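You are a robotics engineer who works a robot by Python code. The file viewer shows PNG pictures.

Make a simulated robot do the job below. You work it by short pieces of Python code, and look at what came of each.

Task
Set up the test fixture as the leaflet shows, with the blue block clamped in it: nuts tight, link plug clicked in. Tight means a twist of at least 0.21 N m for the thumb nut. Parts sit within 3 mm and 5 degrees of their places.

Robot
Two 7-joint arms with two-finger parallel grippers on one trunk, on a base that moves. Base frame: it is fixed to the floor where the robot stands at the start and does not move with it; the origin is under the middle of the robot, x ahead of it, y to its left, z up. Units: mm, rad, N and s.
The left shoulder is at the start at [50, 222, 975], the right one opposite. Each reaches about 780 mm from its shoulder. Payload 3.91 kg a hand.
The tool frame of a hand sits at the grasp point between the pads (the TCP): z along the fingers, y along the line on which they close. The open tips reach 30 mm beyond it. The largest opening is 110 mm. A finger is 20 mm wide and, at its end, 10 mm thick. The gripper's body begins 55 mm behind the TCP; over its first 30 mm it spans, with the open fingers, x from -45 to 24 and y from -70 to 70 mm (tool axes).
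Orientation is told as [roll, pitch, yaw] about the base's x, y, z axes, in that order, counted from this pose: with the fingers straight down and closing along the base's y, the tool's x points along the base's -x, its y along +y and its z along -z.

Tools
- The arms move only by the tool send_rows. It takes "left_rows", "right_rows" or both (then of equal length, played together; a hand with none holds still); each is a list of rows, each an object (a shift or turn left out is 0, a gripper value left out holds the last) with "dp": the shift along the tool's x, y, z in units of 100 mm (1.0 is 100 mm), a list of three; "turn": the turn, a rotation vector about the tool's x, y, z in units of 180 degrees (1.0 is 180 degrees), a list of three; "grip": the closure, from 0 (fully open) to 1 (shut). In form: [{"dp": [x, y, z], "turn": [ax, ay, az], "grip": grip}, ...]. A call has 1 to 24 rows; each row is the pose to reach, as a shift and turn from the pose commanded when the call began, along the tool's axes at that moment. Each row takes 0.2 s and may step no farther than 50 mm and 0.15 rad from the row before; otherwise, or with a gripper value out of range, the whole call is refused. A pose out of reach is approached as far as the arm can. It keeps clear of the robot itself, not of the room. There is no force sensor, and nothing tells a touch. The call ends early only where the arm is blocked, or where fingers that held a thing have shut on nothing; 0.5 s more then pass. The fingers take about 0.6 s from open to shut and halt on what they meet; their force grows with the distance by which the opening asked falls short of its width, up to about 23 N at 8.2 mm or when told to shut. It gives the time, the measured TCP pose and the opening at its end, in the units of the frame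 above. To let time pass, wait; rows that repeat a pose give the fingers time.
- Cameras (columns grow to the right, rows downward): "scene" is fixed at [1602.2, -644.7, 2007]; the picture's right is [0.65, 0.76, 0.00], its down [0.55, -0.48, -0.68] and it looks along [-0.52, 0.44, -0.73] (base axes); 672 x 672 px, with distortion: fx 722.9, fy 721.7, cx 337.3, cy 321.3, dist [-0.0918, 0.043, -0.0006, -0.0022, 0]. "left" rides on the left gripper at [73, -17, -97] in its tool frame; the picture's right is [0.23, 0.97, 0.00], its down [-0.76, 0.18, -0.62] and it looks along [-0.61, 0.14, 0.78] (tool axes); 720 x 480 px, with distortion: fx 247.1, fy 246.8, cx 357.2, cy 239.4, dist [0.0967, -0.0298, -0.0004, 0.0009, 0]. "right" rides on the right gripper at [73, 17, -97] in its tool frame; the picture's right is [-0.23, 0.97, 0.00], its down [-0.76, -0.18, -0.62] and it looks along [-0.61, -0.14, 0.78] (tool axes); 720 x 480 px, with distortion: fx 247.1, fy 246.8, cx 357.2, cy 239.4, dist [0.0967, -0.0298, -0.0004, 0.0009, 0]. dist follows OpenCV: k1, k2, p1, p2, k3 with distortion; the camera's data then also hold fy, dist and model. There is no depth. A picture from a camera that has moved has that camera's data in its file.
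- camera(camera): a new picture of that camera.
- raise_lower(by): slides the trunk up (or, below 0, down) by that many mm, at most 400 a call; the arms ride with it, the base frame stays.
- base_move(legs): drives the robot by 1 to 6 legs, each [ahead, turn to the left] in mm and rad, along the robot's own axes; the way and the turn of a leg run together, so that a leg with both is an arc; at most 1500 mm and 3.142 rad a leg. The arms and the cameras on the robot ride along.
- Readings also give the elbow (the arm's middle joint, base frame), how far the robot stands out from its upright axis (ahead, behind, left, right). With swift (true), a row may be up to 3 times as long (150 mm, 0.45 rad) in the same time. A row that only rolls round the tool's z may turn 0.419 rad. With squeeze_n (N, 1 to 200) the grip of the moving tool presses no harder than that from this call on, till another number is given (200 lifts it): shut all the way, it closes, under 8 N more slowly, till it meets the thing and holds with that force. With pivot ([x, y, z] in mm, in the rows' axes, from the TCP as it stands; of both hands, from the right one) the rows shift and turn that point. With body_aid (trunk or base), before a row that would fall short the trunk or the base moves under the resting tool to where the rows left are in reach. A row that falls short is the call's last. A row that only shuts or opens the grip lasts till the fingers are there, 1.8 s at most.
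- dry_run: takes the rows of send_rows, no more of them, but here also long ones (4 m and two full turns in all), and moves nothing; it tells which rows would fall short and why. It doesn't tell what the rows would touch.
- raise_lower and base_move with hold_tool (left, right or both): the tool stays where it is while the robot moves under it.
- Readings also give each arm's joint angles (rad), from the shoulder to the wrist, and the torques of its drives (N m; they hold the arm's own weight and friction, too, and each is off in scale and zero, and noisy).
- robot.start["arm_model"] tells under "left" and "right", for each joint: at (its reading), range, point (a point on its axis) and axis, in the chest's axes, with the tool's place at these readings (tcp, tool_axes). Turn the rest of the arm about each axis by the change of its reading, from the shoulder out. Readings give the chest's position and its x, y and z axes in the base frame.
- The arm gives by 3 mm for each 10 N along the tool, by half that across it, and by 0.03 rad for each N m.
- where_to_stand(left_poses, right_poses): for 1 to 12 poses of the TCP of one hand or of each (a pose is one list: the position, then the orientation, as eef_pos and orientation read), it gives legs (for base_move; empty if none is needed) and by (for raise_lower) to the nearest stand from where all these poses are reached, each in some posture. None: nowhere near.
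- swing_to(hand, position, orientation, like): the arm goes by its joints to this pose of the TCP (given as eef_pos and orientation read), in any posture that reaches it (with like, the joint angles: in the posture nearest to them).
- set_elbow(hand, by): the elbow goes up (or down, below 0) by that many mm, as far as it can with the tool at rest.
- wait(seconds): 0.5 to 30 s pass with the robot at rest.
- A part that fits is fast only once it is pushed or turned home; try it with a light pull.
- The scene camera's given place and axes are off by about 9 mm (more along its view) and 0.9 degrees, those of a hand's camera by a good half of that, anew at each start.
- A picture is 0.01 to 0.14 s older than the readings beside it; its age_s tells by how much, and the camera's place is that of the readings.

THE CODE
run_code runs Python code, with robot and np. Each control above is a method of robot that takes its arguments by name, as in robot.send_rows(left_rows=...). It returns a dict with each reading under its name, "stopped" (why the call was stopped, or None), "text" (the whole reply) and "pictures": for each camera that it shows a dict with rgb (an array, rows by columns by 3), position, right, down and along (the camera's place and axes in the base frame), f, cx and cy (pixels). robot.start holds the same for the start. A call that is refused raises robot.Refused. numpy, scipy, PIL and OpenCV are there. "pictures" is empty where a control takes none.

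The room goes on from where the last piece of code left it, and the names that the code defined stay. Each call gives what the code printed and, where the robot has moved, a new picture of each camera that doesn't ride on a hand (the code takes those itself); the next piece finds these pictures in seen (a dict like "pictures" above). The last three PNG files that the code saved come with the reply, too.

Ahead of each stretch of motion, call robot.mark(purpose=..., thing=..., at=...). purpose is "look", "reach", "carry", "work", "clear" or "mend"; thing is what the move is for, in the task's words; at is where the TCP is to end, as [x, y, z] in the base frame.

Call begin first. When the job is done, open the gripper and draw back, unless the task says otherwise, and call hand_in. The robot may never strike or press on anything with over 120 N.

Request:
begin()

```text
The code runs in /workdir/runs/start0.
time: 0.0
left_eef_pos: [336.2, 56.2, 1159.8]
left_orientation: [-0.003, -0.001, 0.001]
left_grip_width: 110.1
left_joint angles: [2.532, 0.264, -1.642, 1.23, -0.705, 2.011, -2.004]
left_joint torques: [8.87, 1.1, 3.51, -3.27, 0.0, 0.03, -0.03]
left_elbow: [219.9, 279.2, 1213.5]
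right_eef_pos: [342.3, -213.9, 1071.8]
right_orientation: [0.002, 0.001, -0.001]
right_grip_width: 110.3
right_joint angles: [2.358, 0.829, -1.587, 1.735, -0.909, 2.011, -2.087]
right_joint torques: [7.55, -2.42, 5.79, -2.3, 0.01, 0.02, -0.01]
right_elbow: [201.8, -428.1, 1127.5]
trunk travel left (down, up): [-217.0, 265.0]
robot x, y, heading: [1.7, 1.7, 0.004]
stands out: [389.0, 293.0, 344.0, 490.0]
chest position: [-0.3, -0.3, 974.1]
chest axes: [[1.0, 0.0, 0.0], [0.0, 1.0, 0.0], [0.0, 0.0, 1.0]]
at 0 s; pictures: scene
```

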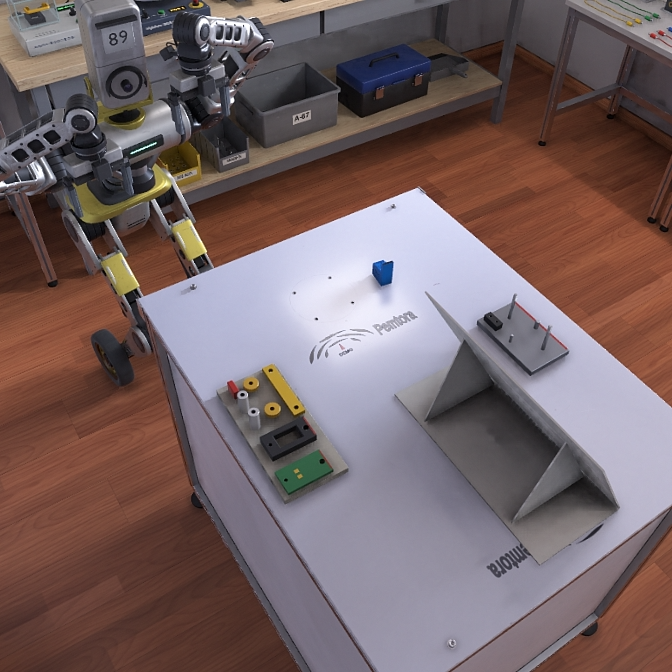

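```python
from PIL import Image
import cv2, json
print(robot.start.keys())
print(robot.start['text'])
print(json.dumps(robot.start['arm_model'],default=str)[:4000])
P={}
for c in ['scene','left','right']:
    r=robot.camera(camera=c)
    p=r['pictures'][c]; P[c]=p
    print(c,{k:v for k,v in p.items() if k!='rgb'})
Image.fromarray(P['left']['rgb']).save('l.png');Image.fromarray(P['right']['rgb']).save('r.png')
Image.fromarray(P['scene']['rgb']).resize((1344,1344),Image.LANCZOS).save('s.png')
```

```text
dict_keys(['stopped', 'text', 'time', 'left_eef_pos', 'left_orientation', 'left_grip_width', 'left_joint angles', 'left_joint torques', 'left_elbow', 'right_eef_pos', 'right_orientation', 'right_grip_width', 'right_joint angles', 'right_joint torques', 'right_elbow', 'trunk travel left (down, up)', 'robot x, y, heading', 'stands out', 'chest position', 'chest axes', 'pictures', 'arm_model'])
time: 0.0
left_eef_pos: [336.2, 56.2, 1159.8]
left_orientation: [-0.003, -0.001, 0.001]
left_grip_width: 110.1
left_joint angles: [2.532, 0.264, -1.642, 1.23, -0.705, 2.011, -2.004]
left_joint torques: [8.87, 1.1, 3.51, -3.27, 0.0, 0.03, -0.03]
left_elbow: [219.9, 279.2, 1213.5]
right_eef_pos: [342.3, -213.9, 1071.8]
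right_orientation: [0.002, 0.001, -0.001]
right_grip_width: 110.3
right_joint angles: [2.358, 0.829, -1.587, 1.735, -0.909, 2.011, -2.087]
right_joint torques: [7.55, -2.42, 5.79, -2.3, 0.01, 0.02, -0.01]
right_elbow: [201.8, -428.1, 1127.5]
trunk travel left (down, up): [-217.0, 265.0]
robot x, y, heading: [1.7, 1.7, 0.004]
stands out: [389.0, 293.0, 344.0, 490.0]
chest position: [-0.3, -0.3, 974.1]
chest axes: [[1.0, 0.0, 0.0], [0.0, 1.0, 0.0], [0.0, 0.0, 1.0]]
{"left": {"at": [2.53195, 0.26302, -1.64183, 1.23081, -0.70494, 2.00992, -2.00346], "range": [[-1.15192, 2.96706], [-0.40143, 2.56563], [-2.56563, 2.56563], [0.03491, 2.51327], [-2.86234, 2.86234], [-2.00713, 2.00713], [-3.00197, 3.00197]], "point": [[50.0, 157.8, 0.0], [50.0, 222.2, 0.0], [99.4, 245.5, 70.7], [218.7, 280.3, 239.0], [262.7, 216.0, 292.1], [337.0, 55.1, 375.5], [337.0, 55.1, 320.5]], "axis": [[0.0, -1.0, 0.0], [-0.8198, 0.0, 0.5726], [-0.553, -0.26, -0.7916], [0.8072, 0.0686, -0.5863], [-0.3792, 0.8214, -0.4261], [0.9079, 0.4191, -0.0001], [-0.0003, 0.0009, 1.0]], "slides": [false, false, false, false, false, false, false], "tcp": [337.0, 54.9, 185.5], "tool_axes": [[-1.0, 0.0002, -0.0003], [0.0002, 1.0, -0.0009], [0.0003, -0.0009, -1.0]]}, "right": {"at": [2.35724, 0.82851, -1.58598, 1.73503, -0.91001, 2.00992, -2.08654], "range": [[-1.15192, 2.96706], [-0.40143, 2.56563], [-2.56563, 2.56563], [0.03491, 2.51327], [-2.86234, 2.86234], [-2.00713, 2.00713], [-3.00197, 3.00197]], "point": [[50.0, -157.8, 0.0], [50.0, -222.2, 0.0], [92.6, -288.0, 42.7], [202.7, -428.0, 152.6], [255.0, -367.8, 203.0], [342.3, -213.6, 286.3], [342.4, -213.6, 231.3]], "axis": [[0.0, -1.0, 0.0], [0.7078, 0.0, -0.7064], [0.4775, -0.7369, 0.4784], [-0.6999, 0.0102, 0.7142], [0.446, 0.7872, 0.4258], [-0.87, 0.493, -0.0002],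 [0.0005, 0.0005, -1.0]], "slides": [false, false, false, false, false, false, false], "tcp": [342.4, -213.6, 96.3], "tool_axes": [[-1.0, -0.0002, -0.0005], [-0.0002, 1.0, 0.0005], [0.0005, 0.0005, -1.0]]}}
scene {'position': array([1602.2, -644.7, 2007. ]), 'right': array([0.6518, 0.7584, 0.    ]), 'down': array([ 0.5545, -0.4766, -0.6822]), 'along': array([-0.5174,  0.4446, -0.7312]), 'f': 722.9, 'cx': 337.3, 'cy': 321.3, 'fy': 721.7, 'dist': array([-0.0918,  0.043 , -0.0006, -0.0022,  0.    ]), 'model': 'radial', 'age_s': 0.024}
left {'position': array([ 263.9,   38.2, 1256.9]), 'right': array([-0.2274,  0.9738, -0.0027]), 'down': array([0.7611, 0.1794, 0.6233]), 'along': array([ 0.6074,  0.1397, -0.782 ]), 'f': 247.1, 'cx': 357.2, 'cy': 239.4, 'fy': 246.8, 'dist': array([ 0.0967, -0.0298, -0.0004,  0.0009,  0.    ]), 'model': 'radial', 'age_s': 0.015}
right {'position': array([ 268.6, -196.8, 1167.5]), 'right': array([0.2264, 0.974 , 0.001 ]), 'down': array([ 0.7619, -0.1777,  0.6228]), 'along': array([ 0.6069, -0.1402, -0.7824]), 'f': 247.1, 'cx': 357.2, 'cy': 239.4, 'fy': 246.8, 'dist': array([ 0.0967, -0.0298, -0.0004,  0.0009,  0.    ]), 'model': 'radial', 'age_s': 0.028}
at 0 s; pictures: l.png, r.png, s.png
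```

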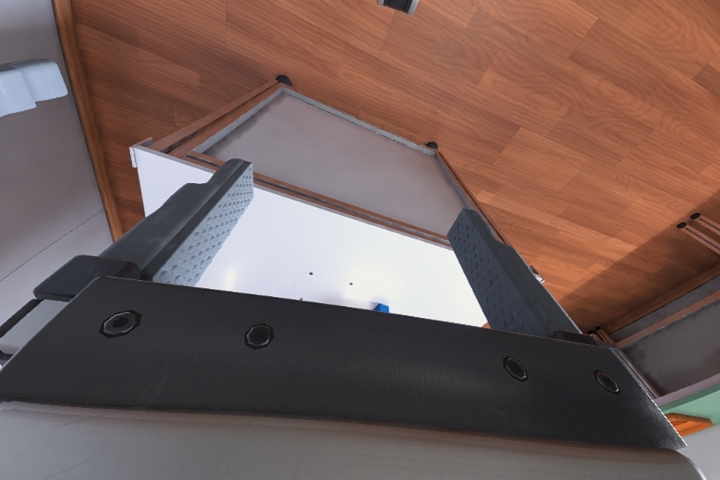

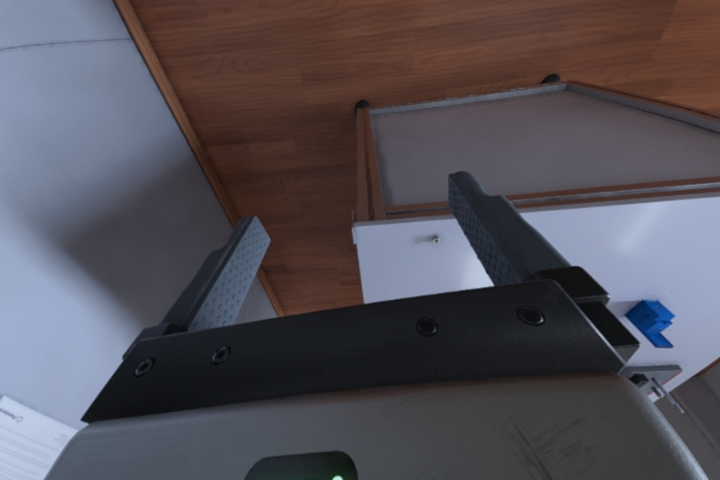

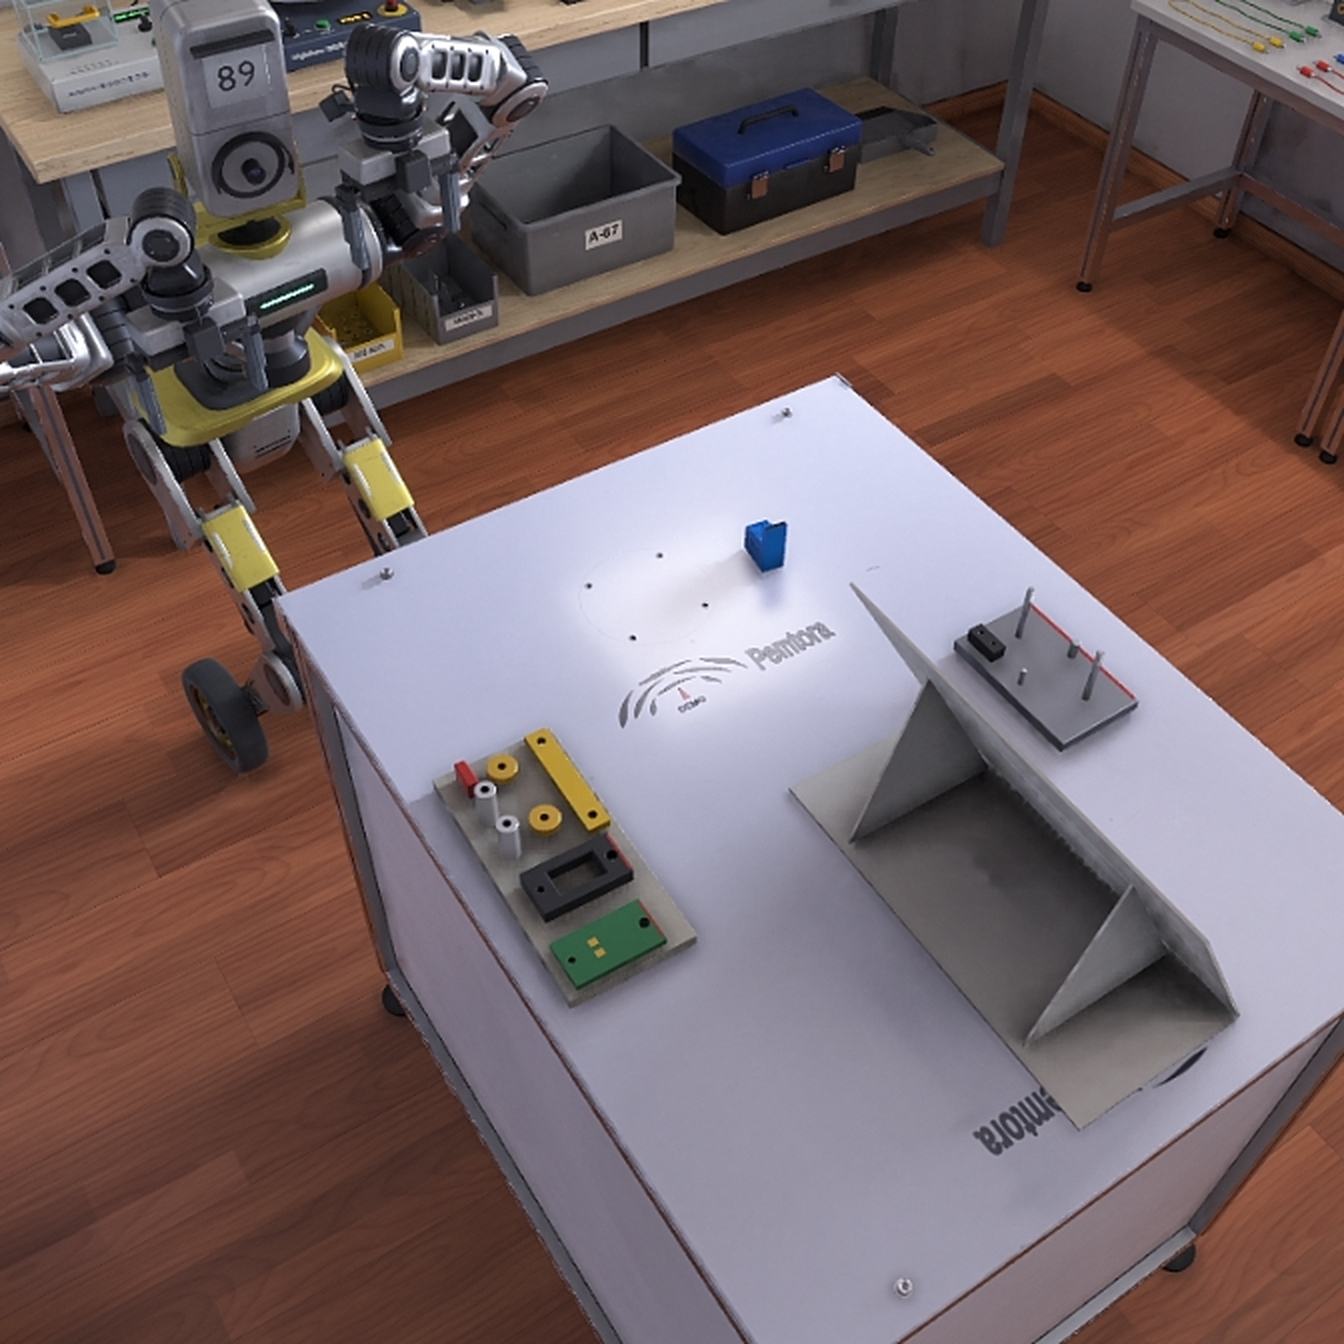

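```python
from scipy.spatial.transform import Rotation as Rot
def K(p): return np.array([[p['f'],0,p['cx']],[0,p['fy'],p['cy']],[0,0,1.]])
def Rc(p):
    R=np.array([p['right'],p['down'],p['along']]).T
    u,s,vt=np.linalg.svd(R); return u@vt
def ray(p,uv):
    n=cv2.undistortPointsIter(np.array([[uv]],float),K(p),np.array(p['dist'],float),None,None,(3,100,1e-10))[0,0]
    d=Rc(p)@np.array([n[0],n[1],1]); return np.array(p['position'],float),d/np.linalg.norm(d)
def onz(p,uv,z):
    o,d=ray(p,uv); return o+d*(z-o[2])/d[2]
def proj(p,X):
    X=np.atleast_2d(np.array(X,float)); Xc=(X-p['position'])@Rc(p)
    return cv2.projectPoints(Xc,np.zeros(3),np.zeros(3),K(p),np.array(p['dist'],float))[0][:,0]
def tri(obs):
    A=np.zeros((3,3));b=np.zeros(3)
    rs=[ray(p,uv) for p,uv in obs]
    for o,d in rs:
        M=np.eye(3)-np.outer(d,d);A+=M;b+=M@o
    X=np.linalg.solve(A,b)
    return X,[round(float(np.linalg.norm(np.cross(X-o,d))),1) for o,d in rs]
def crop(p,box,s,name,grid=True):
    im=p['rgb'] if isinstance(p,dict) else p
    x0,y0,x1,y1=box
    c=cv2.resize(im[y0:y1,x0:x1],None,fx=s,fy=s,interpolation=cv2.INTER_CUBIC).copy()
    if grid:
        st=10 if (x1-x0)<=160 else 20
        for x in range((x0+st-1)//st*st,x1,st):
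            X=int((x-x0+.5)*s); cv2.line(c,(X,0),(X,8),(255,255,0),1); cv2.putText(c,str(x),(X-12,20),0,.38,(255,255,0),1)
        for y in range((y0+st-1)//st*st,y1,st):
            Y=int((y-y0+.5)*s); cv2.line(c,(0,Y),(8,Y),(255,255,0),1); cv2.putText(c,str(y),(10,Y+4),0,.38,(255,255,0),1)
    Image.fromarray(c).save(name)
np.set_printoptions(precision=1,suppress=True)
S=P['scene']
print(tri([(S,(193,287)),(P['right'],(435.5,239))]))
print(tri([(S,(139,299)),(P['right'],(354,224))]))
print(tri([(S,(139,299)),(P['left'],(134,147))]))
print(tri([(S,(294.2,292.8)),(P['left'],(311,273))]))
print(tri([(S,(329.7,277.4)),(P['left'],(351,283.5))]))
crop(S,(205,350,365,510),7,'a.png');crop(S,(460,275,590,385),8,'b.png');crop(S,(355,245,415,300),12,'c.png')
```

```text
(array([ 515.9, -136.3,  881.3]), [0.0, 0.0])
(array([ 465.4, -246.6,  877.1]), [0.3, 0.3])
(array([ 466. , -247.1,  878.1]), [0.6, 0.6])
(array([674.2,  27.8, 876.5]), [1.1, 1.1])
(array([687.4, 120.3, 876.5]), [1.5, 1.5])
at 0 s; pictures: a.png, b.png, c.png
```

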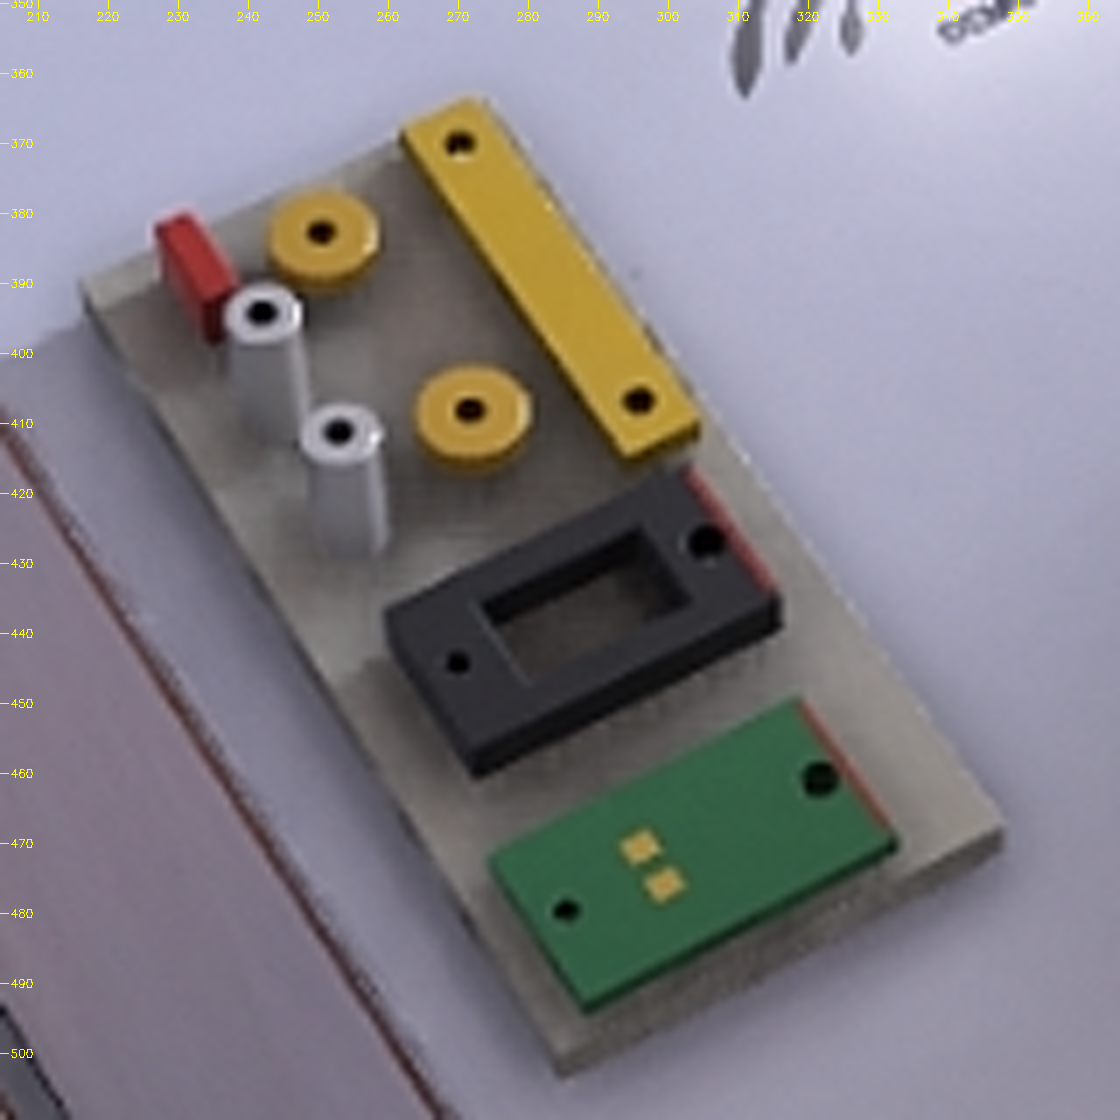

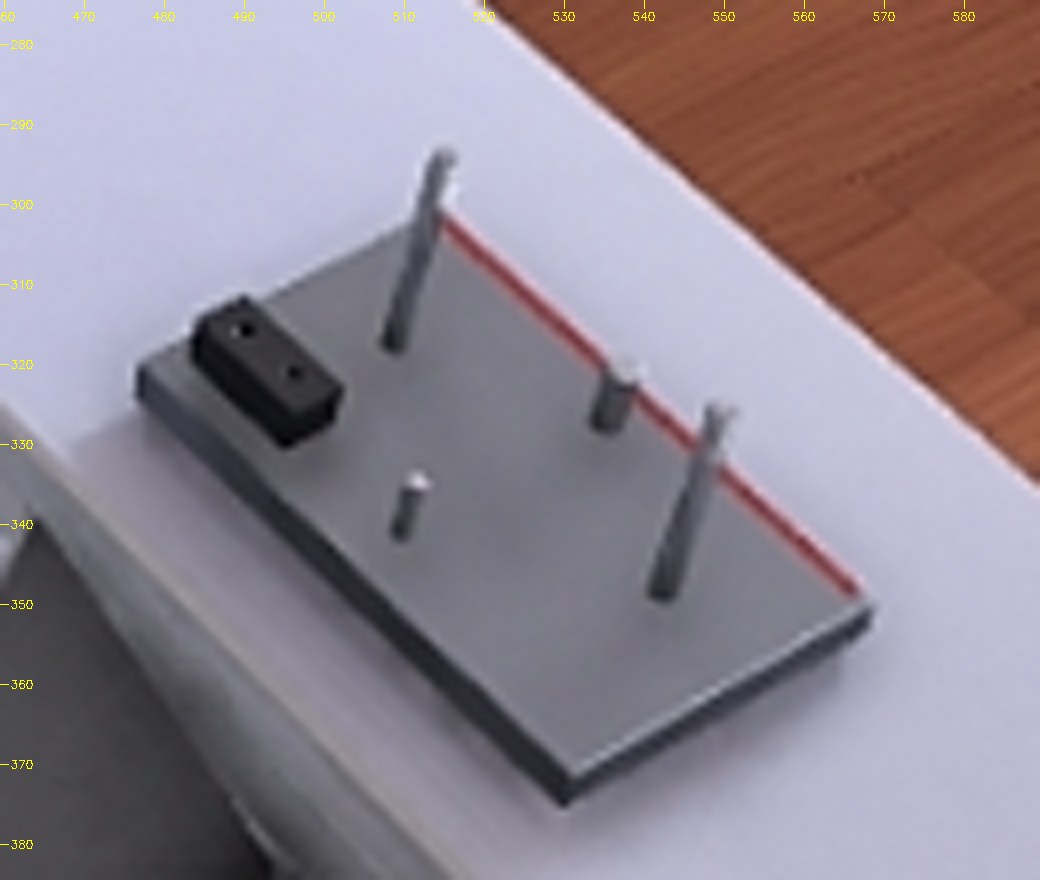

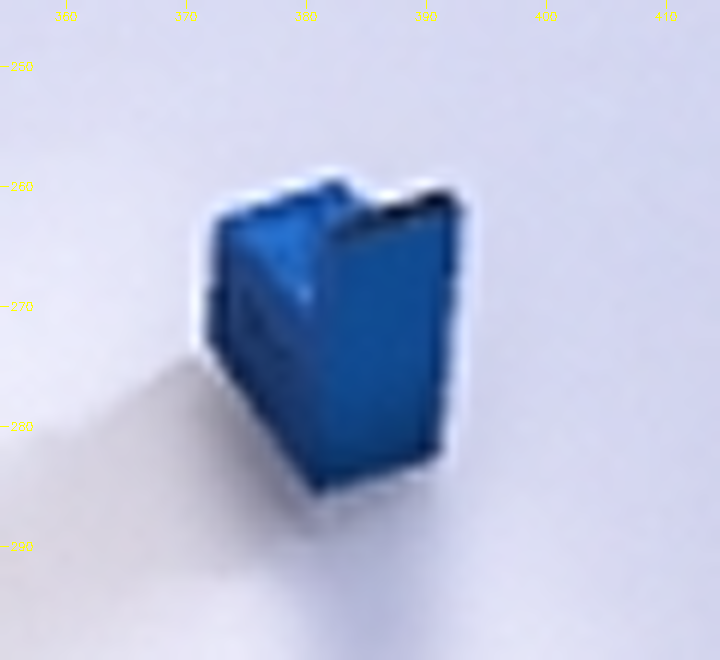

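```python
ZT=877
for n,uv,z in [('corner near right',(139,299),ZT),('corner near left',(420,188),ZT),('edge right far',(378,671),ZT),('edge far1',(432,671),ZT),('edge far2',(671,507),ZT),('edge left',(671,406),ZT),
 ('tray1',(216,390),ZT+12),('tray2',(273,364),ZT+12),('tray3',(348,468),ZT+12),('tray4',(285,500),ZT+12),
 ('plug',(233,386),ZT+35),('nut1',(250.3,382.8),ZT+25),('nut2',(271.6,408),ZT+25),('sp1',(242,394),ZT+60),('sp2',(253,411),ZT+60),('bar h1',(270.3,370),ZT+22),('bar h2',(295.8,406.7),ZT+22),
 ('nest h1',(270,444),ZT+27),('nest h2',(305.3,426.8),ZT+27),('pcb h1',(285.5,479.5),ZT+18),('pcb h2',(321.6,460.8),ZT+18),
 ('base1',(476.5,320.5),ZT+12),('base2',(514,300.5),ZT+12),('base3',(568.5,350),ZT+12),('base4',(530.5,371),ZT+12),
 ('stud1',(508.7,317.5),ZT+12),('stud2',(542.3,348.6),ZT+12),('pin big',(535.3,327),ZT+12),('pin small',(509.7,341.3),ZT+12),('sock1',(490.3,315.7),ZT+30),('sock2',(496.2,321),ZT+30),
 ('block1',(372,273),ZT),('block2',(381,285.5),ZT),('block3',(391.3,282.5),ZT),
 ('stand1',(395,396),ZT),('stand2',(541,564),ZT),('stand3',(619,508),ZT),('stand top1?',(425,291),ZT+200),('stand top2?',(605,470),ZT+200)]:
    print(n,onz(S,uv,z))
crop(P['right'],(590,280,720,430),7,'a.png')
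```

```text
corner near right [ 465.4 -246.3  877. ]
corner near left [583.1 514.6 877. ]
edge right far [1385.5 -377.6  877. ]
edge far1 [1438.7 -316.7  877. ]
edge far2 [1525.9  196.5  877. ]
edge left [1403.6  391.5  877. ]
tray1 [ 796.2 -263.4  889. ]
tray2 [ 816.1 -139.1  889. ]
tray3 [1095.6 -184.   889. ]
tray4 [1073.  -308.7  889. ]
plug [ 826. -241.  912.]
nut1 [ 834.3 -207.2  902. ]
nut2 [ 909.3 -212.3  902. ]
sp1 [ 870.  -248.3  937. ]
sp2 [ 914.7 -255.8  937. ]
bar h1 [ 831.9 -157.   899. ]
bar h2 [ 934.8 -174.5  899. ]
nest h1 [ 972.8 -264.   904. ]
nest h2 [ 985.1 -191.9  904. ]
pcb h1 [1044.5 -285.   895. ]
pcb h2 [1056.3 -212.4  895. ]
base1 [1002.4  261.2  889. ]
base2 [1016.   369.1  889. ]
base3 [1183.4  343.8  889. ]
base4 [1166.9  239.8  889. ]
stud1 [1041.8  320.5  889. ]
stud2 [1145.1  305.4  889. ]
pin big [1097.   342.3  889. ]
pin small [1087.5  269.4  889. ]
sock1 [1021.8  279.3  907. ]
sock2 [1040.1  277.1  907. ]
block1 [739.7 200.9 877. ]
block2 [783.1 188.5 877. ]
block3 [791.1 212.8 877. ]
stand1 [1027.7   -2.3  877. ]
stand2 [1438.3  -60.   877. ]
stand3 [1464.5  125.   877. ]
stand top1? [ 991.3   92.5 1077. ]
stand top2? [1437.2   26.3 1077. ]
at 0 s; pictures: a.png
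```

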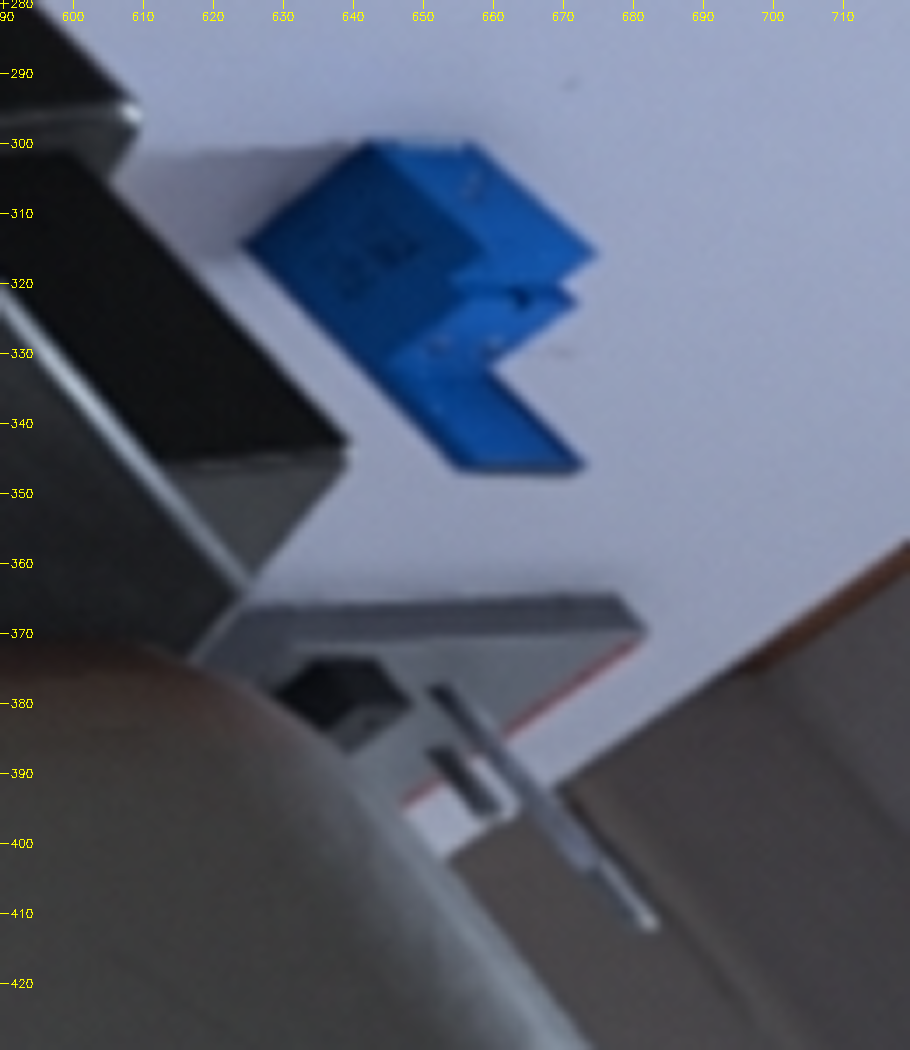

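```python
import time
TH=np.deg2rad(-8.6); O=np.array([465.4,-246.3]); U=np.array([np.cos(TH),np.sin(TH)]); V=np.array([-np.sin(TH),np.cos(TH)])
def touv(X): X=np.array(X,float); return np.r_[(X[:2]-O)@U,(X[:2]-O)@V,X[2:]]
def fromuv(*a): return np.r_[O+a[0]*U+a[1]*V,a[2:]]
for n,p,uv in [('wall R',P['right'],(130,0)),('wall R',P['right'],(200,140)),('wall R',P['right'],(283,310)),('wall R (left cam)',P['left'],(75,0)),('wall R (left cam)',P['left'],(120,230)),
  ('castor near right',P['right'],(362,103)),('castor near left',P['right'],(551,77)),('castor near left',P['left'],(433,145)),
  ('table2 leg',S,(542,145)),('table2 leg',S,(652,222)),('table2 leg',S,(665,230)),('table2 leg',S,(611,118)),('bench leg',S,(496,122)),('leg behind',S,(53,285)),('wheel R',S,(122,385)),('table2 leg',P['left'],(681,225)),('table2 leg',P['left'],(694,216)),('far left',P['left'],(598,333)),('far left',P['left'],(718,268))]:
    X=onz(p,uv,0); print(n,X,touv(X))
for z in (1100,1150,1200): print(z,touv(onz(S,(425,291),z)),touv(onz(S,(605,470),z)))
R0=np.diag([-1.,1,-1])
def o2R(o): return Rot.from_euler('xyz',o).as_matrix()@R0
def R2o(R): return Rot.from_matrix(R@R0).as_euler('xyz')
for h in ['left','right']:
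  for nm,X,yaw in [('tray',fromuv(520,90,920),TH+np.pi/2),('fix',fromuv(538,637,950),TH-np.pi/2)]:
    r=robot.where_to_stand(**{h+'_poses':[list(X)+[0,0,yaw]]}); print(h,nm,r['text'] if isinstance(r,dict) else r)
crop(S,(0,0,290,400),3,'a.png')
```

```text
wall R [  32.1 -903.1    0. ] [-330.2 -714.2    0. ]
wall R [ 467.1 -957.4    0. ] [ 108.  -702.8    0. ]
wall R [ 1720.1 -1117.6     0. ] [1370.9 -673.9    0. ]
wall R (left cam) [ 416.4 -954.2    0. ] [  57.4 -707.2    0. ]
wall R (left cam) [ 1497.2 -1139.      0. ] [1153.7 -728.4    0. ]
castor near right [ 478.3 -224.3    0. ] [ 9.4 23.7  0. ]
castor near left [572.1 489.7   0. ] [ -4.6 743.7   0. ]
castor near left [578.4 489.4  -0. ] [  1.7 744.3  -0. ]
table2 leg [ -65.8 2140.7    0. ] [-882.1 2280.7    0. ]
table2 leg [ 637.8 2035.2    0. ] [-170.7 2281.6    0. ]
table2 leg [ 707.  2031.6    0. ] [-101.7 2288.4    0. ]
table2 leg [  10.1 2637.4    0. ] [-881.4 2783.2    0. ]
bench leg [-355.4 2126.3    0. ] [-1166.3  2223.1     0. ]
leg behind [-716.6 -162.7   -0. ] [-1181.2   -94.1    -0. ]
wheel R [ -79.4 -201.6    0. ] [-545.3  -37.2    0. ]
table2 leg [ 710.9 2050.4    0. ] [-100.7 2307.6    0. ]
table2 leg [ 645.1 2060.3    0. ] [-167.3 2307.6    0. ]
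far left [1762.5 2478.7    0. ] [ 875.  2888.3    0. ]
far left [ 933.1 2619.1    0. ] [  34.  2903.1    0. ]
1100 [ 487.   397.9 1100. ] [ 926.7  399.  1100. ]
1150 [ 525.4  363.6 1150. ] [ 940.8  364.7 1150. ]
1200 [ 563.8  329.3 1200. ] [ 955.   330.3 1200. ]
left tray legs: [[0.0, -0.852], [797.3, 0.0], [0.0, 0.852]]
by: 0.0
left fix legs: [[0.0, 0.785], [1166.7, 0.0], [0.0, -2.356]]
by: 100.0
right tray legs: [[0.0, -0.785], [848.5, 0.0], [0.0, 1.833]]
by: 100.0
right fix legs: [[0.0, 0.833], [1115.0, 0.0], [0.0, -0.833]]
by: 0.0
at 0 s; pictures: scene, a.png
```

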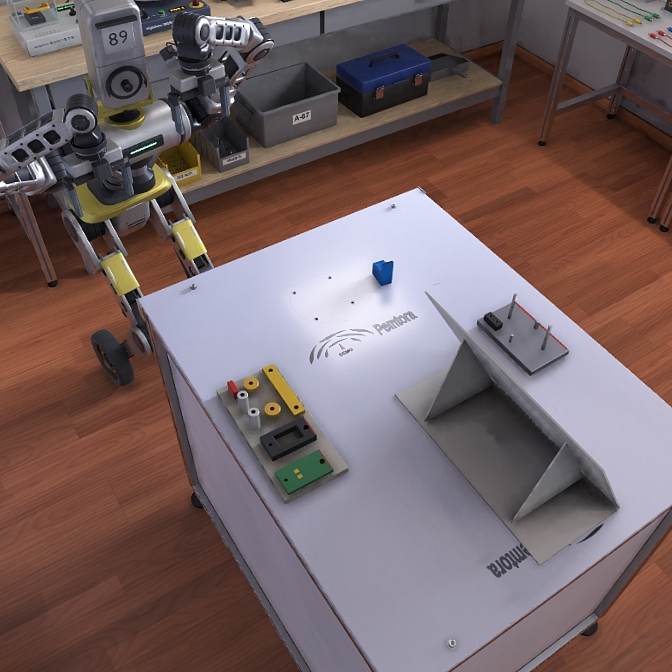

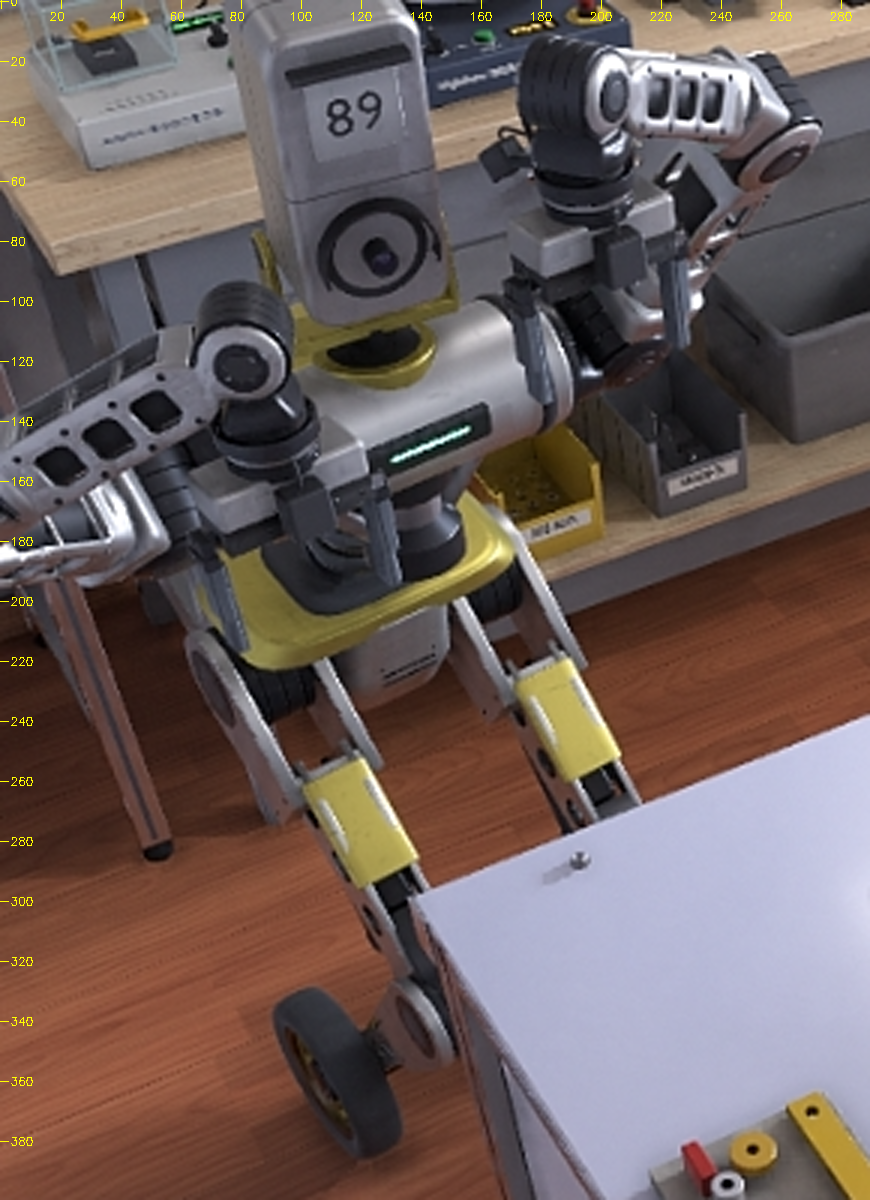

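```python
from scipy.optimize import least_squares
def sym(p,a,b):
    o1,d1=ray(p,a);o2,d2=ray(p,b);M=np.array([1,-1,1.])
    t=np.linalg.lstsq(np.c_[d1,-d2*M],o2*M-o1,rcond=None)[0]
    return o1+t[0]*d1, np.linalg.norm(o1+t[0]*d1-(o2+t[1]*d2)*M)
print('knee top',sym(S,(111,255),(181,222)));print('knee bottom',sym(S,(130,291),(198,257)))
print('hip plate front corner',sym(S,(85,221),(170,183)))
def ony(p,uv,y): o,d=ray(p,uv); return o+d*(y-o[1])/d[1]
for n,uv,y in [('chest led',(143,148),0),('hip front',(135,206),0),('head cam',(126,86),0),('head top',(115,20),0),('battery',(135,222),0),('wheel front',(131,370),-220),('wheel rear',(98,333),-220),('wheel c',(108,360),-240),('wheel c',(108,360),-200)]: print(n,ony(S,uv,y))
AM=robot.start['arm_model']
def fk(h,q,full=False):
    m=AM[h]; R=np.eye(3); t=np.zeros(3); pts=[]
    for i in range(7):
        p=np.array(m['point'][i]); a=np.array(m['axis'][i]); a=a/np.linalg.norm(a)
        pts.append(R@p+t)
        Ri=Rot.from_rotvec(a*(q[i]-m['at'][i])).as_matrix()
        t=R@(p-Ri@p)+t; R=R@Ri
    X=R@np.array(m['tcp'])+t; Rt=R@np.array(m['tool_axes']).T
    return (X,Rt,np.array(pts)) if full else (X,Rt)
np.set_printoptions(precision=2,suppress=True)
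for h in ('left','right'):
    print(fk(h,np.array([0,0,0,0.035,0,0,0]),True))
    for q4 in (0.035,0.2,0.4,0.6,1,2,2.5):
        pts=fk(h,np.array([0,0,0,q4,0,0,0]),True)[2]; print(q4,np.linalg.norm(pts[5]-pts[1]))
```

```text
knee top (array([ -26. , -119.8,  602. ]), np.float64(3.7080579468841957))
knee bottom (array([  45.9, -119.2,  506.9]), np.float64(3.896908674648437))
hip plate front corner (array([ -95.7, -142. ,  699.2]), np.float64(3.1478091144353852))
chest led [ 95.4   0.  978.1]
hip front [-54.1   0.  704.7]
head cam [  76.1    0.  1143.9]
head top [  96.3    0.  1314.4]
battery [-86.    0.  625.1]
wheel front [ 146.5 -220.   309.5]
wheel rear [ -74.2 -220.   292.1]
wheel c [   7.7 -240.   246.4]
wheel c [-149.9 -200.    72.4]
(array([  66.75,  222.28, -775.99]), array([[-1.  ,  0.  ,  0.04],
       [ 0.  ,  1.  ,  0.  ],
       [-0.04,  0.  , -1.  ]]), array([[  50.  ,  157.8 ,    0.  ],
       [  50.  ,  222.2 ,    0.  ],
       [  49.98,  222.27,  -89.34],
       [  70.03,  222.28, -297.59],
       [  53.18,  222.32, -390.36],
       [  60.09,  222.33, -586.1 ],
       [  62.07,  222.34, -641.07]]))
0.035 586.1901909000446
0.2 586.6543622031339
0.4 581.8700060056897
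0.6 571.2734021138914
1 533.1244075885534
2 350.2009776027427
2.5 222.85867851569537
(array([  66.62, -222.33, -775.98]), array([[-1.  ,  0.  ,  0.03],
       [ 0.  ,  1.  , -0.  ],
       [-0.03, -0.  , -1.  ]]), array([[  50.  , -157.8 ,    0.  ],
       [  50.  , -222.2 ,    0.  ],
       [  50.01, -222.23,  -89.26],
       [  70.  , -222.25, -297.59],
       [  53.16, -222.26, -390.41],
       [  60.07, -222.33, -586.09],
       [  61.98, -222.25, -641.06]]))
0.035 586.1775410825732
0.2 586.6371249682478
0.4 581.84737354484
0.6 571.2456064246348
1 533.0871867381039
2 350.1475330052243
2.5 222.80215621679295
at 0 s; pictures: none, as the robot has not moved
```

```python
import pickle
last=robot.start
PICS=[]
def show(r,keys=('time','left_eef_pos','left_orientation','left_grip_width','left_joint angles','left_elbow','right_eef_pos','right_orientation','right_grip_width','right_joint angles','right_elbow','robot x, y, heading','stands out','chest position')):
    if r.get('stopped'): print('STOPPED',r['stopped'])
    for k in keys:
        if k in r: print(k,list(np.round(np.atleast_1d(r[k]),3).tolist()))
def upd(r):
    global last
    last=r
    if r.get('stopped'): print('STOPPED:',r['stopped'])
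    return r
def snap(c,tag=''):
    r=robot.camera(camera=c); p=dict(r['pictures'][c]); p['cam']=c; p['tag']=tag
    p['rd']={k:v for k,v in last.items() if k not in('pictures','arm_model')}
    p['id']=len(PICS); PICS.append(p); print('pic',p['id'],c,tag); return p
for c in ('scene','left','right'): snap(c,'start')
def save(p,name,s=1):
    im=p['rgb'] if isinstance(p,dict) else p
    Image.fromarray(cv2.resize(im,None,fx=s,fy=s,interpolation=cv2.INTER_CUBIC)).save(name)
def basepose(r=None):
    r=r or last; x,y,h=r['robot x, y, heading']; c=r['chest position']; ax=np.array(r['chest axes'])
    return np.r_[touv(c[:2]),np.arctan2(ax[0][1],ax[0][0])-TH]
def roll(p,legs,n=12):
    out=[np.array(p,float)]
    for d,a in legs:
        x,y,h=out[-1]
        for t in np.linspace(0,1,n+1)[1:]:
            c=d*t*np.sinc(a*t/2/np.pi); out.append(np.array([x+c*np.cos(h+a*t/2),y+c*np.sin(h+a*t/2),h+a*t]))
    return np.array(out)
FP=np.array([[x,y] for x in np.linspace(-293,100,12) for y in (-225,225)]+[[x,y] for x in (-293,100) for y in np.linspace(-225,225,12)])
def clear(path):
    mt=mw=1e9
    for x,y,h in path:
        Q=FP@np.array([[np.cos(h),np.sin(h)],[-np.sin(h),np.cos(h)]])+[x,y]
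        d=np.hypot(np.maximum(0,np.maximum(-Q[:,0],Q[:,0]-980)),np.maximum(0,np.maximum(-Q[:,1],Q[:,1]-772)))
        mt=min(mt,d.min()); mw=min(mw,Q[:,1].min()+690)
    return round(mt),round(mw)
p0=basepose(); print(p0)
goal=np.array([260,1070,np.deg2rad(-60)])
def mk(x):
    a1,d2,r=x; a3=goal[2]-p0[2]-a1
    return [[120*abs(a1),a1],[d2,0],[r*(p0[2]+a1-0.0),-(p0[2]+a1)],[160*abs(goal[2]),goal[2]]]
s=least_squares(lambda x:np.r_[(roll(p0,mk(x))[-1]-goal)[:2],(x[2]-430)*.1],[1.2,600,400])
legs=[[float(a),float(b)] for a,b in mk(s.x)]; print(legs,clear(roll(p0,legs)),roll(p0,legs,1))
assert clear(roll(p0,legs))[0]>80
robot.mark(purpose='look',thing='leaflet',at=fromuv(480,805,1160).tolist())
upd(robot.raise_lower(by=210,hold_tool='both')); show(last)
```

```text
pic 0 scene start
pic 1 left start
pic 2 right start
[-497.25  173.6     0.15]
[[148.93682540225015, 1.241140211685418], [534.5752413583921, 0.0], [598.23256676348, -1.3912385273569303], [167.5516081914556, -1.0471975511965976]] (73, 530) [[-497.25  173.6     0.15]
 [-397.12  270.81    1.39]
 [-301.65  796.8     1.39]
 [ 121.44 1150.      0.  ]
 [ 260.   1070.     -1.05]]
Traceback (most recent call last):
  File "code6", line 47, in <module>
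    assert clear(roll(p0,legs))[0]>80
           ^^^^^^^^^^^^^^^^^^^^^^^^^^
AssertionError
at 0 s; pictures: none, as the robot has not moved
```

```python
s=least_squares(lambda x:np.r_[(roll(p0,mk(x))[-1]-goal)[:2],(x[2]-360)*.1],[1.2,600,400])
legs=[[float(a),float(b)] for a,b in mk(s.x)]; print(legs,clear(roll(p0,legs)))
s=least_squares(lambda x:np.r_[(roll(p0,mk(x))[-1]-goal)[:2],(x[2]-480)*.1],[1.2,600,400])
legs=[[float(a),float(b)] for a,b in mk(s.x)]; print(legs,clear(roll(p0,legs)))
assert clear(roll(p0,legs))[0]>80
robot.mark(purpose='look',thing='leaflet',at=fromuv(480,805,1160).tolist())
upd(robot.raise_lower(by=210,hold_tool='both')); show(last)
snap('left','raised');snap('right','raised')
upd(robot.base_move(legs=legs)); show(last); print(basepose(),goal)
save(snap('left','F0'),'l.png');save(snap('right','F0'),'r.png');snap('scene','F0')
```

```text
[[137.93628511986336, 1.149469042665528], [650.1201558407321, 0.0], [467.84424900133456, -1.2995673583370404], [167.5516081914556, -1.0471975511965976]] (24, 530)
[[159.6557633219522, 1.3304646943496017], [433.584260871536, 0.0], [710.6702448101347, -1.480563010021114], [167.5516081914556, -1.0471975511965976]] (97, 530)
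time [3.6]
left_eef_pos [337.3, 55.5, 1158.7]
left_orientation [-0.001, -0.001, 0.001]
left_grip_width [110.1]
left_joint angles [2.299, 0.445, -1.801, 1.909, -0.92, 1.473, -1.787]
left_elbow [259.0, 333.5, 1369.2]
right_eef_pos [341.8, -213.8, 1070.4]
right_orientation [0.002, 0.001, -0.001]
right_grip_width [110.3]
right_joint angles [2.021, 1.03, -1.794, 2.197, -1.29, 1.573, -2.0]
right_elbow [205.9, -468.6, 1253.7]
robot x, y, heading [1.7, 1.7, 0.004]
stands out [388.0, 293.0, 393.0, 530.0]
chest position [-0.6, -0.7, 1184.4]
pic 3 left raised
pic 4 right raised
time [16.2]
left_eef_pos [1039.0, 481.3, 1160.3]
left_orientation [0.0, -0.002, -1.219]
left_grip_width [110.1]
left_joint angles [2.299, 0.447, -1.796, 1.911, -0.92, 1.475, -1.785]
left_elbow [1272.8, 645.6, 1366.0]
right_eef_pos [789.3, 381.2, 1071.0]
right_orientation [0.001, 0.001, -1.22]
right_grip_width [110.3]
right_joint angles [2.019, 1.03, -1.789, 2.196, -1.288, 1.576, -2.002]
right_elbow [502.0, 424.5, 1254.5]
robot x, y, heading [872.5, 778.3, -1.216]
stands out [388.0, 293.0, 394.0, 530.0]
chest position [871.1, 777.5, 1184.1]
[ 248.04 1072.96   -1.07] [ 260.   1070.     -1.05]
pic 5 left F0
pic 6 right F0
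pic 7 scene F0
at 16 s; pictures: scene, l.png, r.png
```

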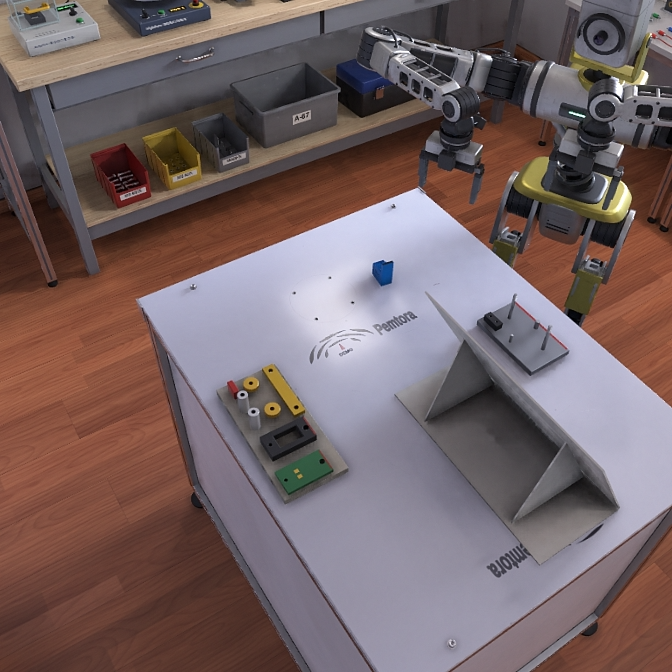

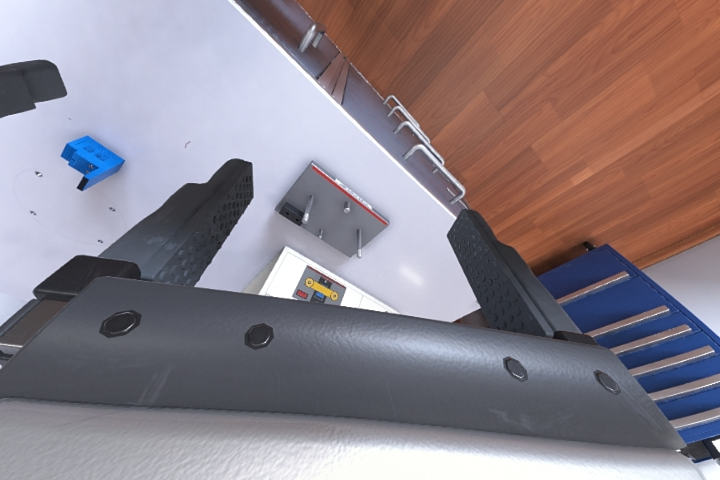

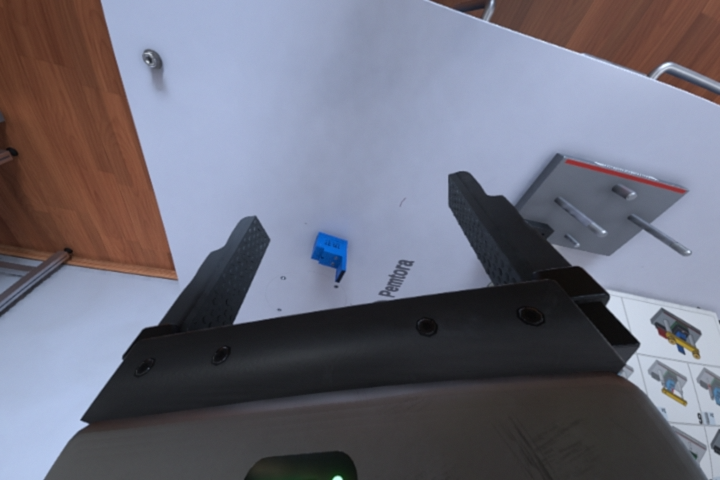

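```python
from scipy.spatial.transform import Slerp
CMD={}
def meas(h,r=None):
    r=r or last; return np.array(r[h+'_eef_pos'],float),o2R(r[h+'_orientation'])
def sync():
    for h in('left','right'): CMD[h]=meas(h)
sync()
def Rt(yaw,tilt=0,rollz=0):
    # yaw (deg, table frame): where the tool's -x points; tilt (deg): fingers lean that way
    return Rot.from_euler('z',TH+np.deg2rad(yaw)).as_matrix()@Rot.from_euler('y',-np.deg2rad(tilt)).as_matrix()@R0@Rot.from_euler('z',np.deg2rad(rollz)).as_matrix()
def path(h,wps,step=38,rstep=.12,blend=25,n=None,start=None):
    pts=[start or CMD[h]]+[(np.array(X,float),R) for X,R in wps]
    L=[max(np.linalg.norm(b[0]-a[0])/step,Rot.from_matrix(a[1].T@b[1]).magnitude()/rstep,1e-4) for a,b in zip(pts,pts[1:])]
    T=np.r_[0,np.cumsum(L)]; XS=np.array([p[0] for p in pts]); sl=Slerp(T,Rot.from_matrix([p[1] for p in pts]))
    n=n or max(1,int(np.ceil(T[-1]*1.05)))
    s=np.arange(1,n+1)/n; s=s-0.2*np.sin(2*np.pi*s)/(2*np.pi)
    out=[]
    for t in np.clip(s,0,1)*T[-1]:
        w=min(blend/step,t,T[-1]-t); tt=np.linspace(t-w,t+w,9)
        out.append((np.array([np.interp(tt,T,XS[:,k]).mean() for k in range(3)]),sl(t).as_matrix()))
    return out
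def mkrows(h,poses,grip=None):
    X0,Rr=CMD[h]; rows=[]
    for i,(X,R) in enumerate(poses):
        row={'dp':(Rr.T@(X-X0)/100).tolist(),'turn':(Rot.from_matrix(Rr.T@R).as_rotvec()/np.pi).tolist()}
        g=grip[i] if isinstance(grip,list) else grip
        if g is not None: row['grip']=float(np.clip(1-g/110,0,1))
        rows.append(row)
    return rows
def play(poses,grip={},dry=False,**kw):
    n=max(len(v) for v in poses.values())
    poses={h:list(v)+[v[-1]]*(n-len(v)) for h,v in poses.items()}
    if dry:
        idx=np.unique(np.linspace(0,n-1,min(n,24)).round().astype(int))
        print(n,'rows',robot.dry_run(**{h+'_rows':mkrows(h,[v[i] for i in idx]) for h,v in poses.items()})['text']); return
    for k in range(0,n,24):
        g={h:((grip[h]+[grip[h][-1]]*n)[k:k+24] if isinstance(grip.get(h),list) else grip.get(h)) for h in poses}
        r=upd(robot.send_rows(**{h+'_rows':mkrows(h,v[k:k+24],g[h]) for h,v in poses.items()},**kw))
        if r['stopped']:
            print(r['text']); sync(); return r
        for h,v in poses.items(): CMD[h]=v[k:k+24][-1]
    for h in poses: st(h)
    return r
def st(h):
    X,R=meas(h); print(h,'uv',touv(X),'err',touv(X)-touv(CMD[h][0]),'rot mrad',np.round(Rot.from_matrix(R@CMD[h][1].T).as_rotvec()*1000),'w',last[h+'_grip_width'],'\n   q',last[h+'_joint angles'],'tq',last[h+'_joint torques'],'elbow',touv(last[h+'_elbow']).round())
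def go(h,wps,grip=None,dry=False,step=38,rstep=.12,blend=25,**kw):
    return play({h:path(h,wps,step,rstep,blend)},{h:grip},dry,**kw)
HE0={}
for h,sg in(('left',-1),('right',1)):
    X,R=meas(h,robot.start); Rs=[meas(h,p['rd'])[1].T@Rc(p) for p in PICS if p['cam']==h]; ts=[meas(h,p['rd'])[1].T@(p['position']-meas(h,p['rd'])[0]) for p in PICS if p['cam']==h]
    print(np.array(ts)); HE0[h]=(np.array([73.,17*sg,-97]),Rot.from_matrix(Rs).mean().as_matrix())
def vcam(h,X,R,HE=None):
    t,Rh=(HE or HE0)[h]; p=dict(P[h]); M=R@Rh
    p.update(position=X+R@t,right=M[:,0],down=M[:,1],along=M[:,2]); return p
LC=np.array([fromuv(522,365,1150),fromuv(940,365,1150),fromuv(940,515,882),fromuv(522,515,882)])
R=Rt(-90,42,13); X=fromuv(715,720,1160)-R@HE0['left'][0]
im=PICS[5]['rgb'].copy(); q=proj(vcam('left',X,R),LC); print(touv(X),q)
cv2.polylines(im,[q.astype(np.int32)],True,(255,0,0),1); cv2.polylines(im,[proj(PICS[5],LC[2:]).astype(np.int32)],True,(0,255,0),1); save(im,'a.png')
go('left',[(X,R)],dry=True); LOOK=(X,R)
```

```text
[[ 72.22 -18.22 -97.12]
 [ 73.82 -17.42 -98.06]
 [ 73.1  -17.73 -96.65]]
[[ 73.81  17.22 -95.59]
 [ 71.61  17.82 -96.89]
 [ 73.46  16.4  -97.91]]
[ 715.14  599.39 1138.07] [[217.47 274.22]
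 [520.51 274.94]
 [599.39 -18.5 ]
 [150.02 -19.23]]
10 rows left hand would fall short: row 9, 10 (row 9: joint 7 at its end (1 is at the shoulder); short by 5.0 mm and 0.017 rad; another posture of the arm reaches the last pose; with body_aid the robot looks for a place from which the rows are in reach)
at 16 s; pictures: scene, a.png
```

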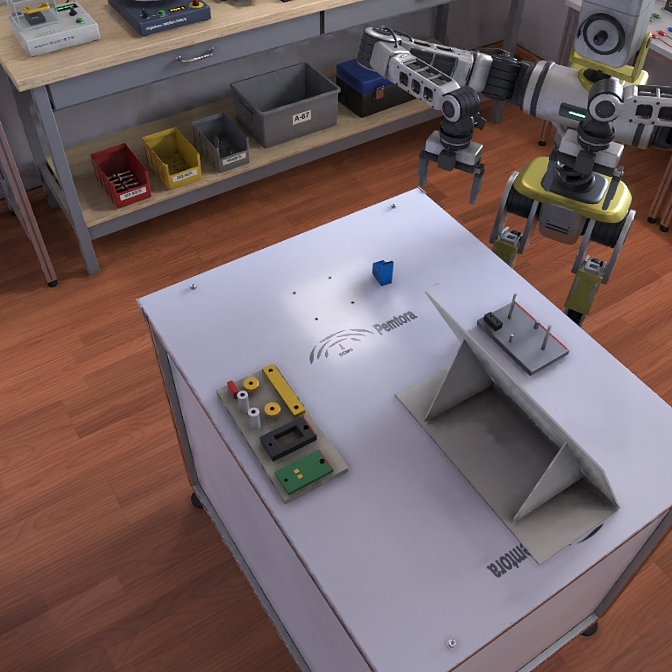

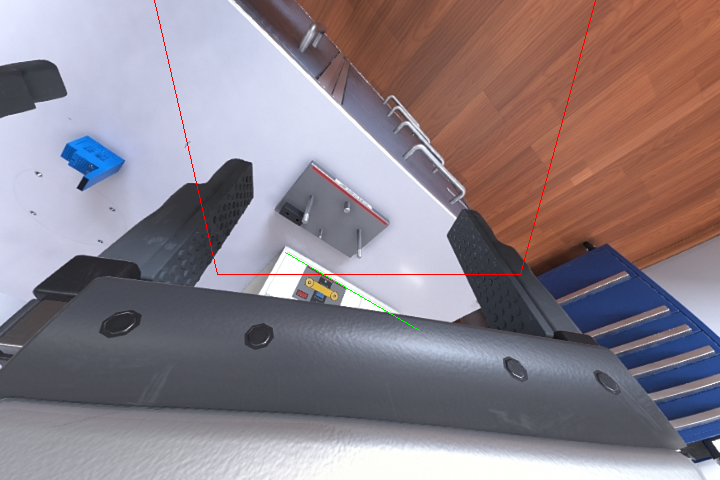

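```python
R=Rt(-87,37,5); X=fromuv(700,715,1185)-R@HE0['left'][0]
print(touv(X),proj(vcam('left',X,R),LC))
ps=path('left',[(X,R)])
d=robot.dry_run(left_rows=mkrows('left',ps)); print(d)
if 'short' not in d['text'] or 'no row' in d['text'].lower():
    robot.mark(purpose='look',thing='leaflet',at=X.tolist())
    play({'left':ps}); p=snap('left','leaflet'); save(p['rgb'][::-1,::-1].copy(),'l.png',2)
```

```text
[ 716.72  598.08 1152.19] [[172.29 261.55]
 [478.91 292.37]
 [558.13  50.88]
 [158.59 -51.32]]
{'stopped': None, 'text': 'left hand would fall short: row 10 (row 10: joint 7 at its end (1 is at the shoulder); short by 7.0 mm and 0.017 rad; another posture of the arm reaches the last pose; with body_aid the robot looks for a place from which the rows are in reach)', 'left hand would fall short': 'row 10 (row 10: joint 7 at its end (1 is at the shoulder); short by 7.0 mm and 0.017 rad; another posture of the arm reaches the last pose; with body_aid the robot looks for a place from which the rows are in reach)', 'pictures': {}}
at 16 s; pictures: scene
```

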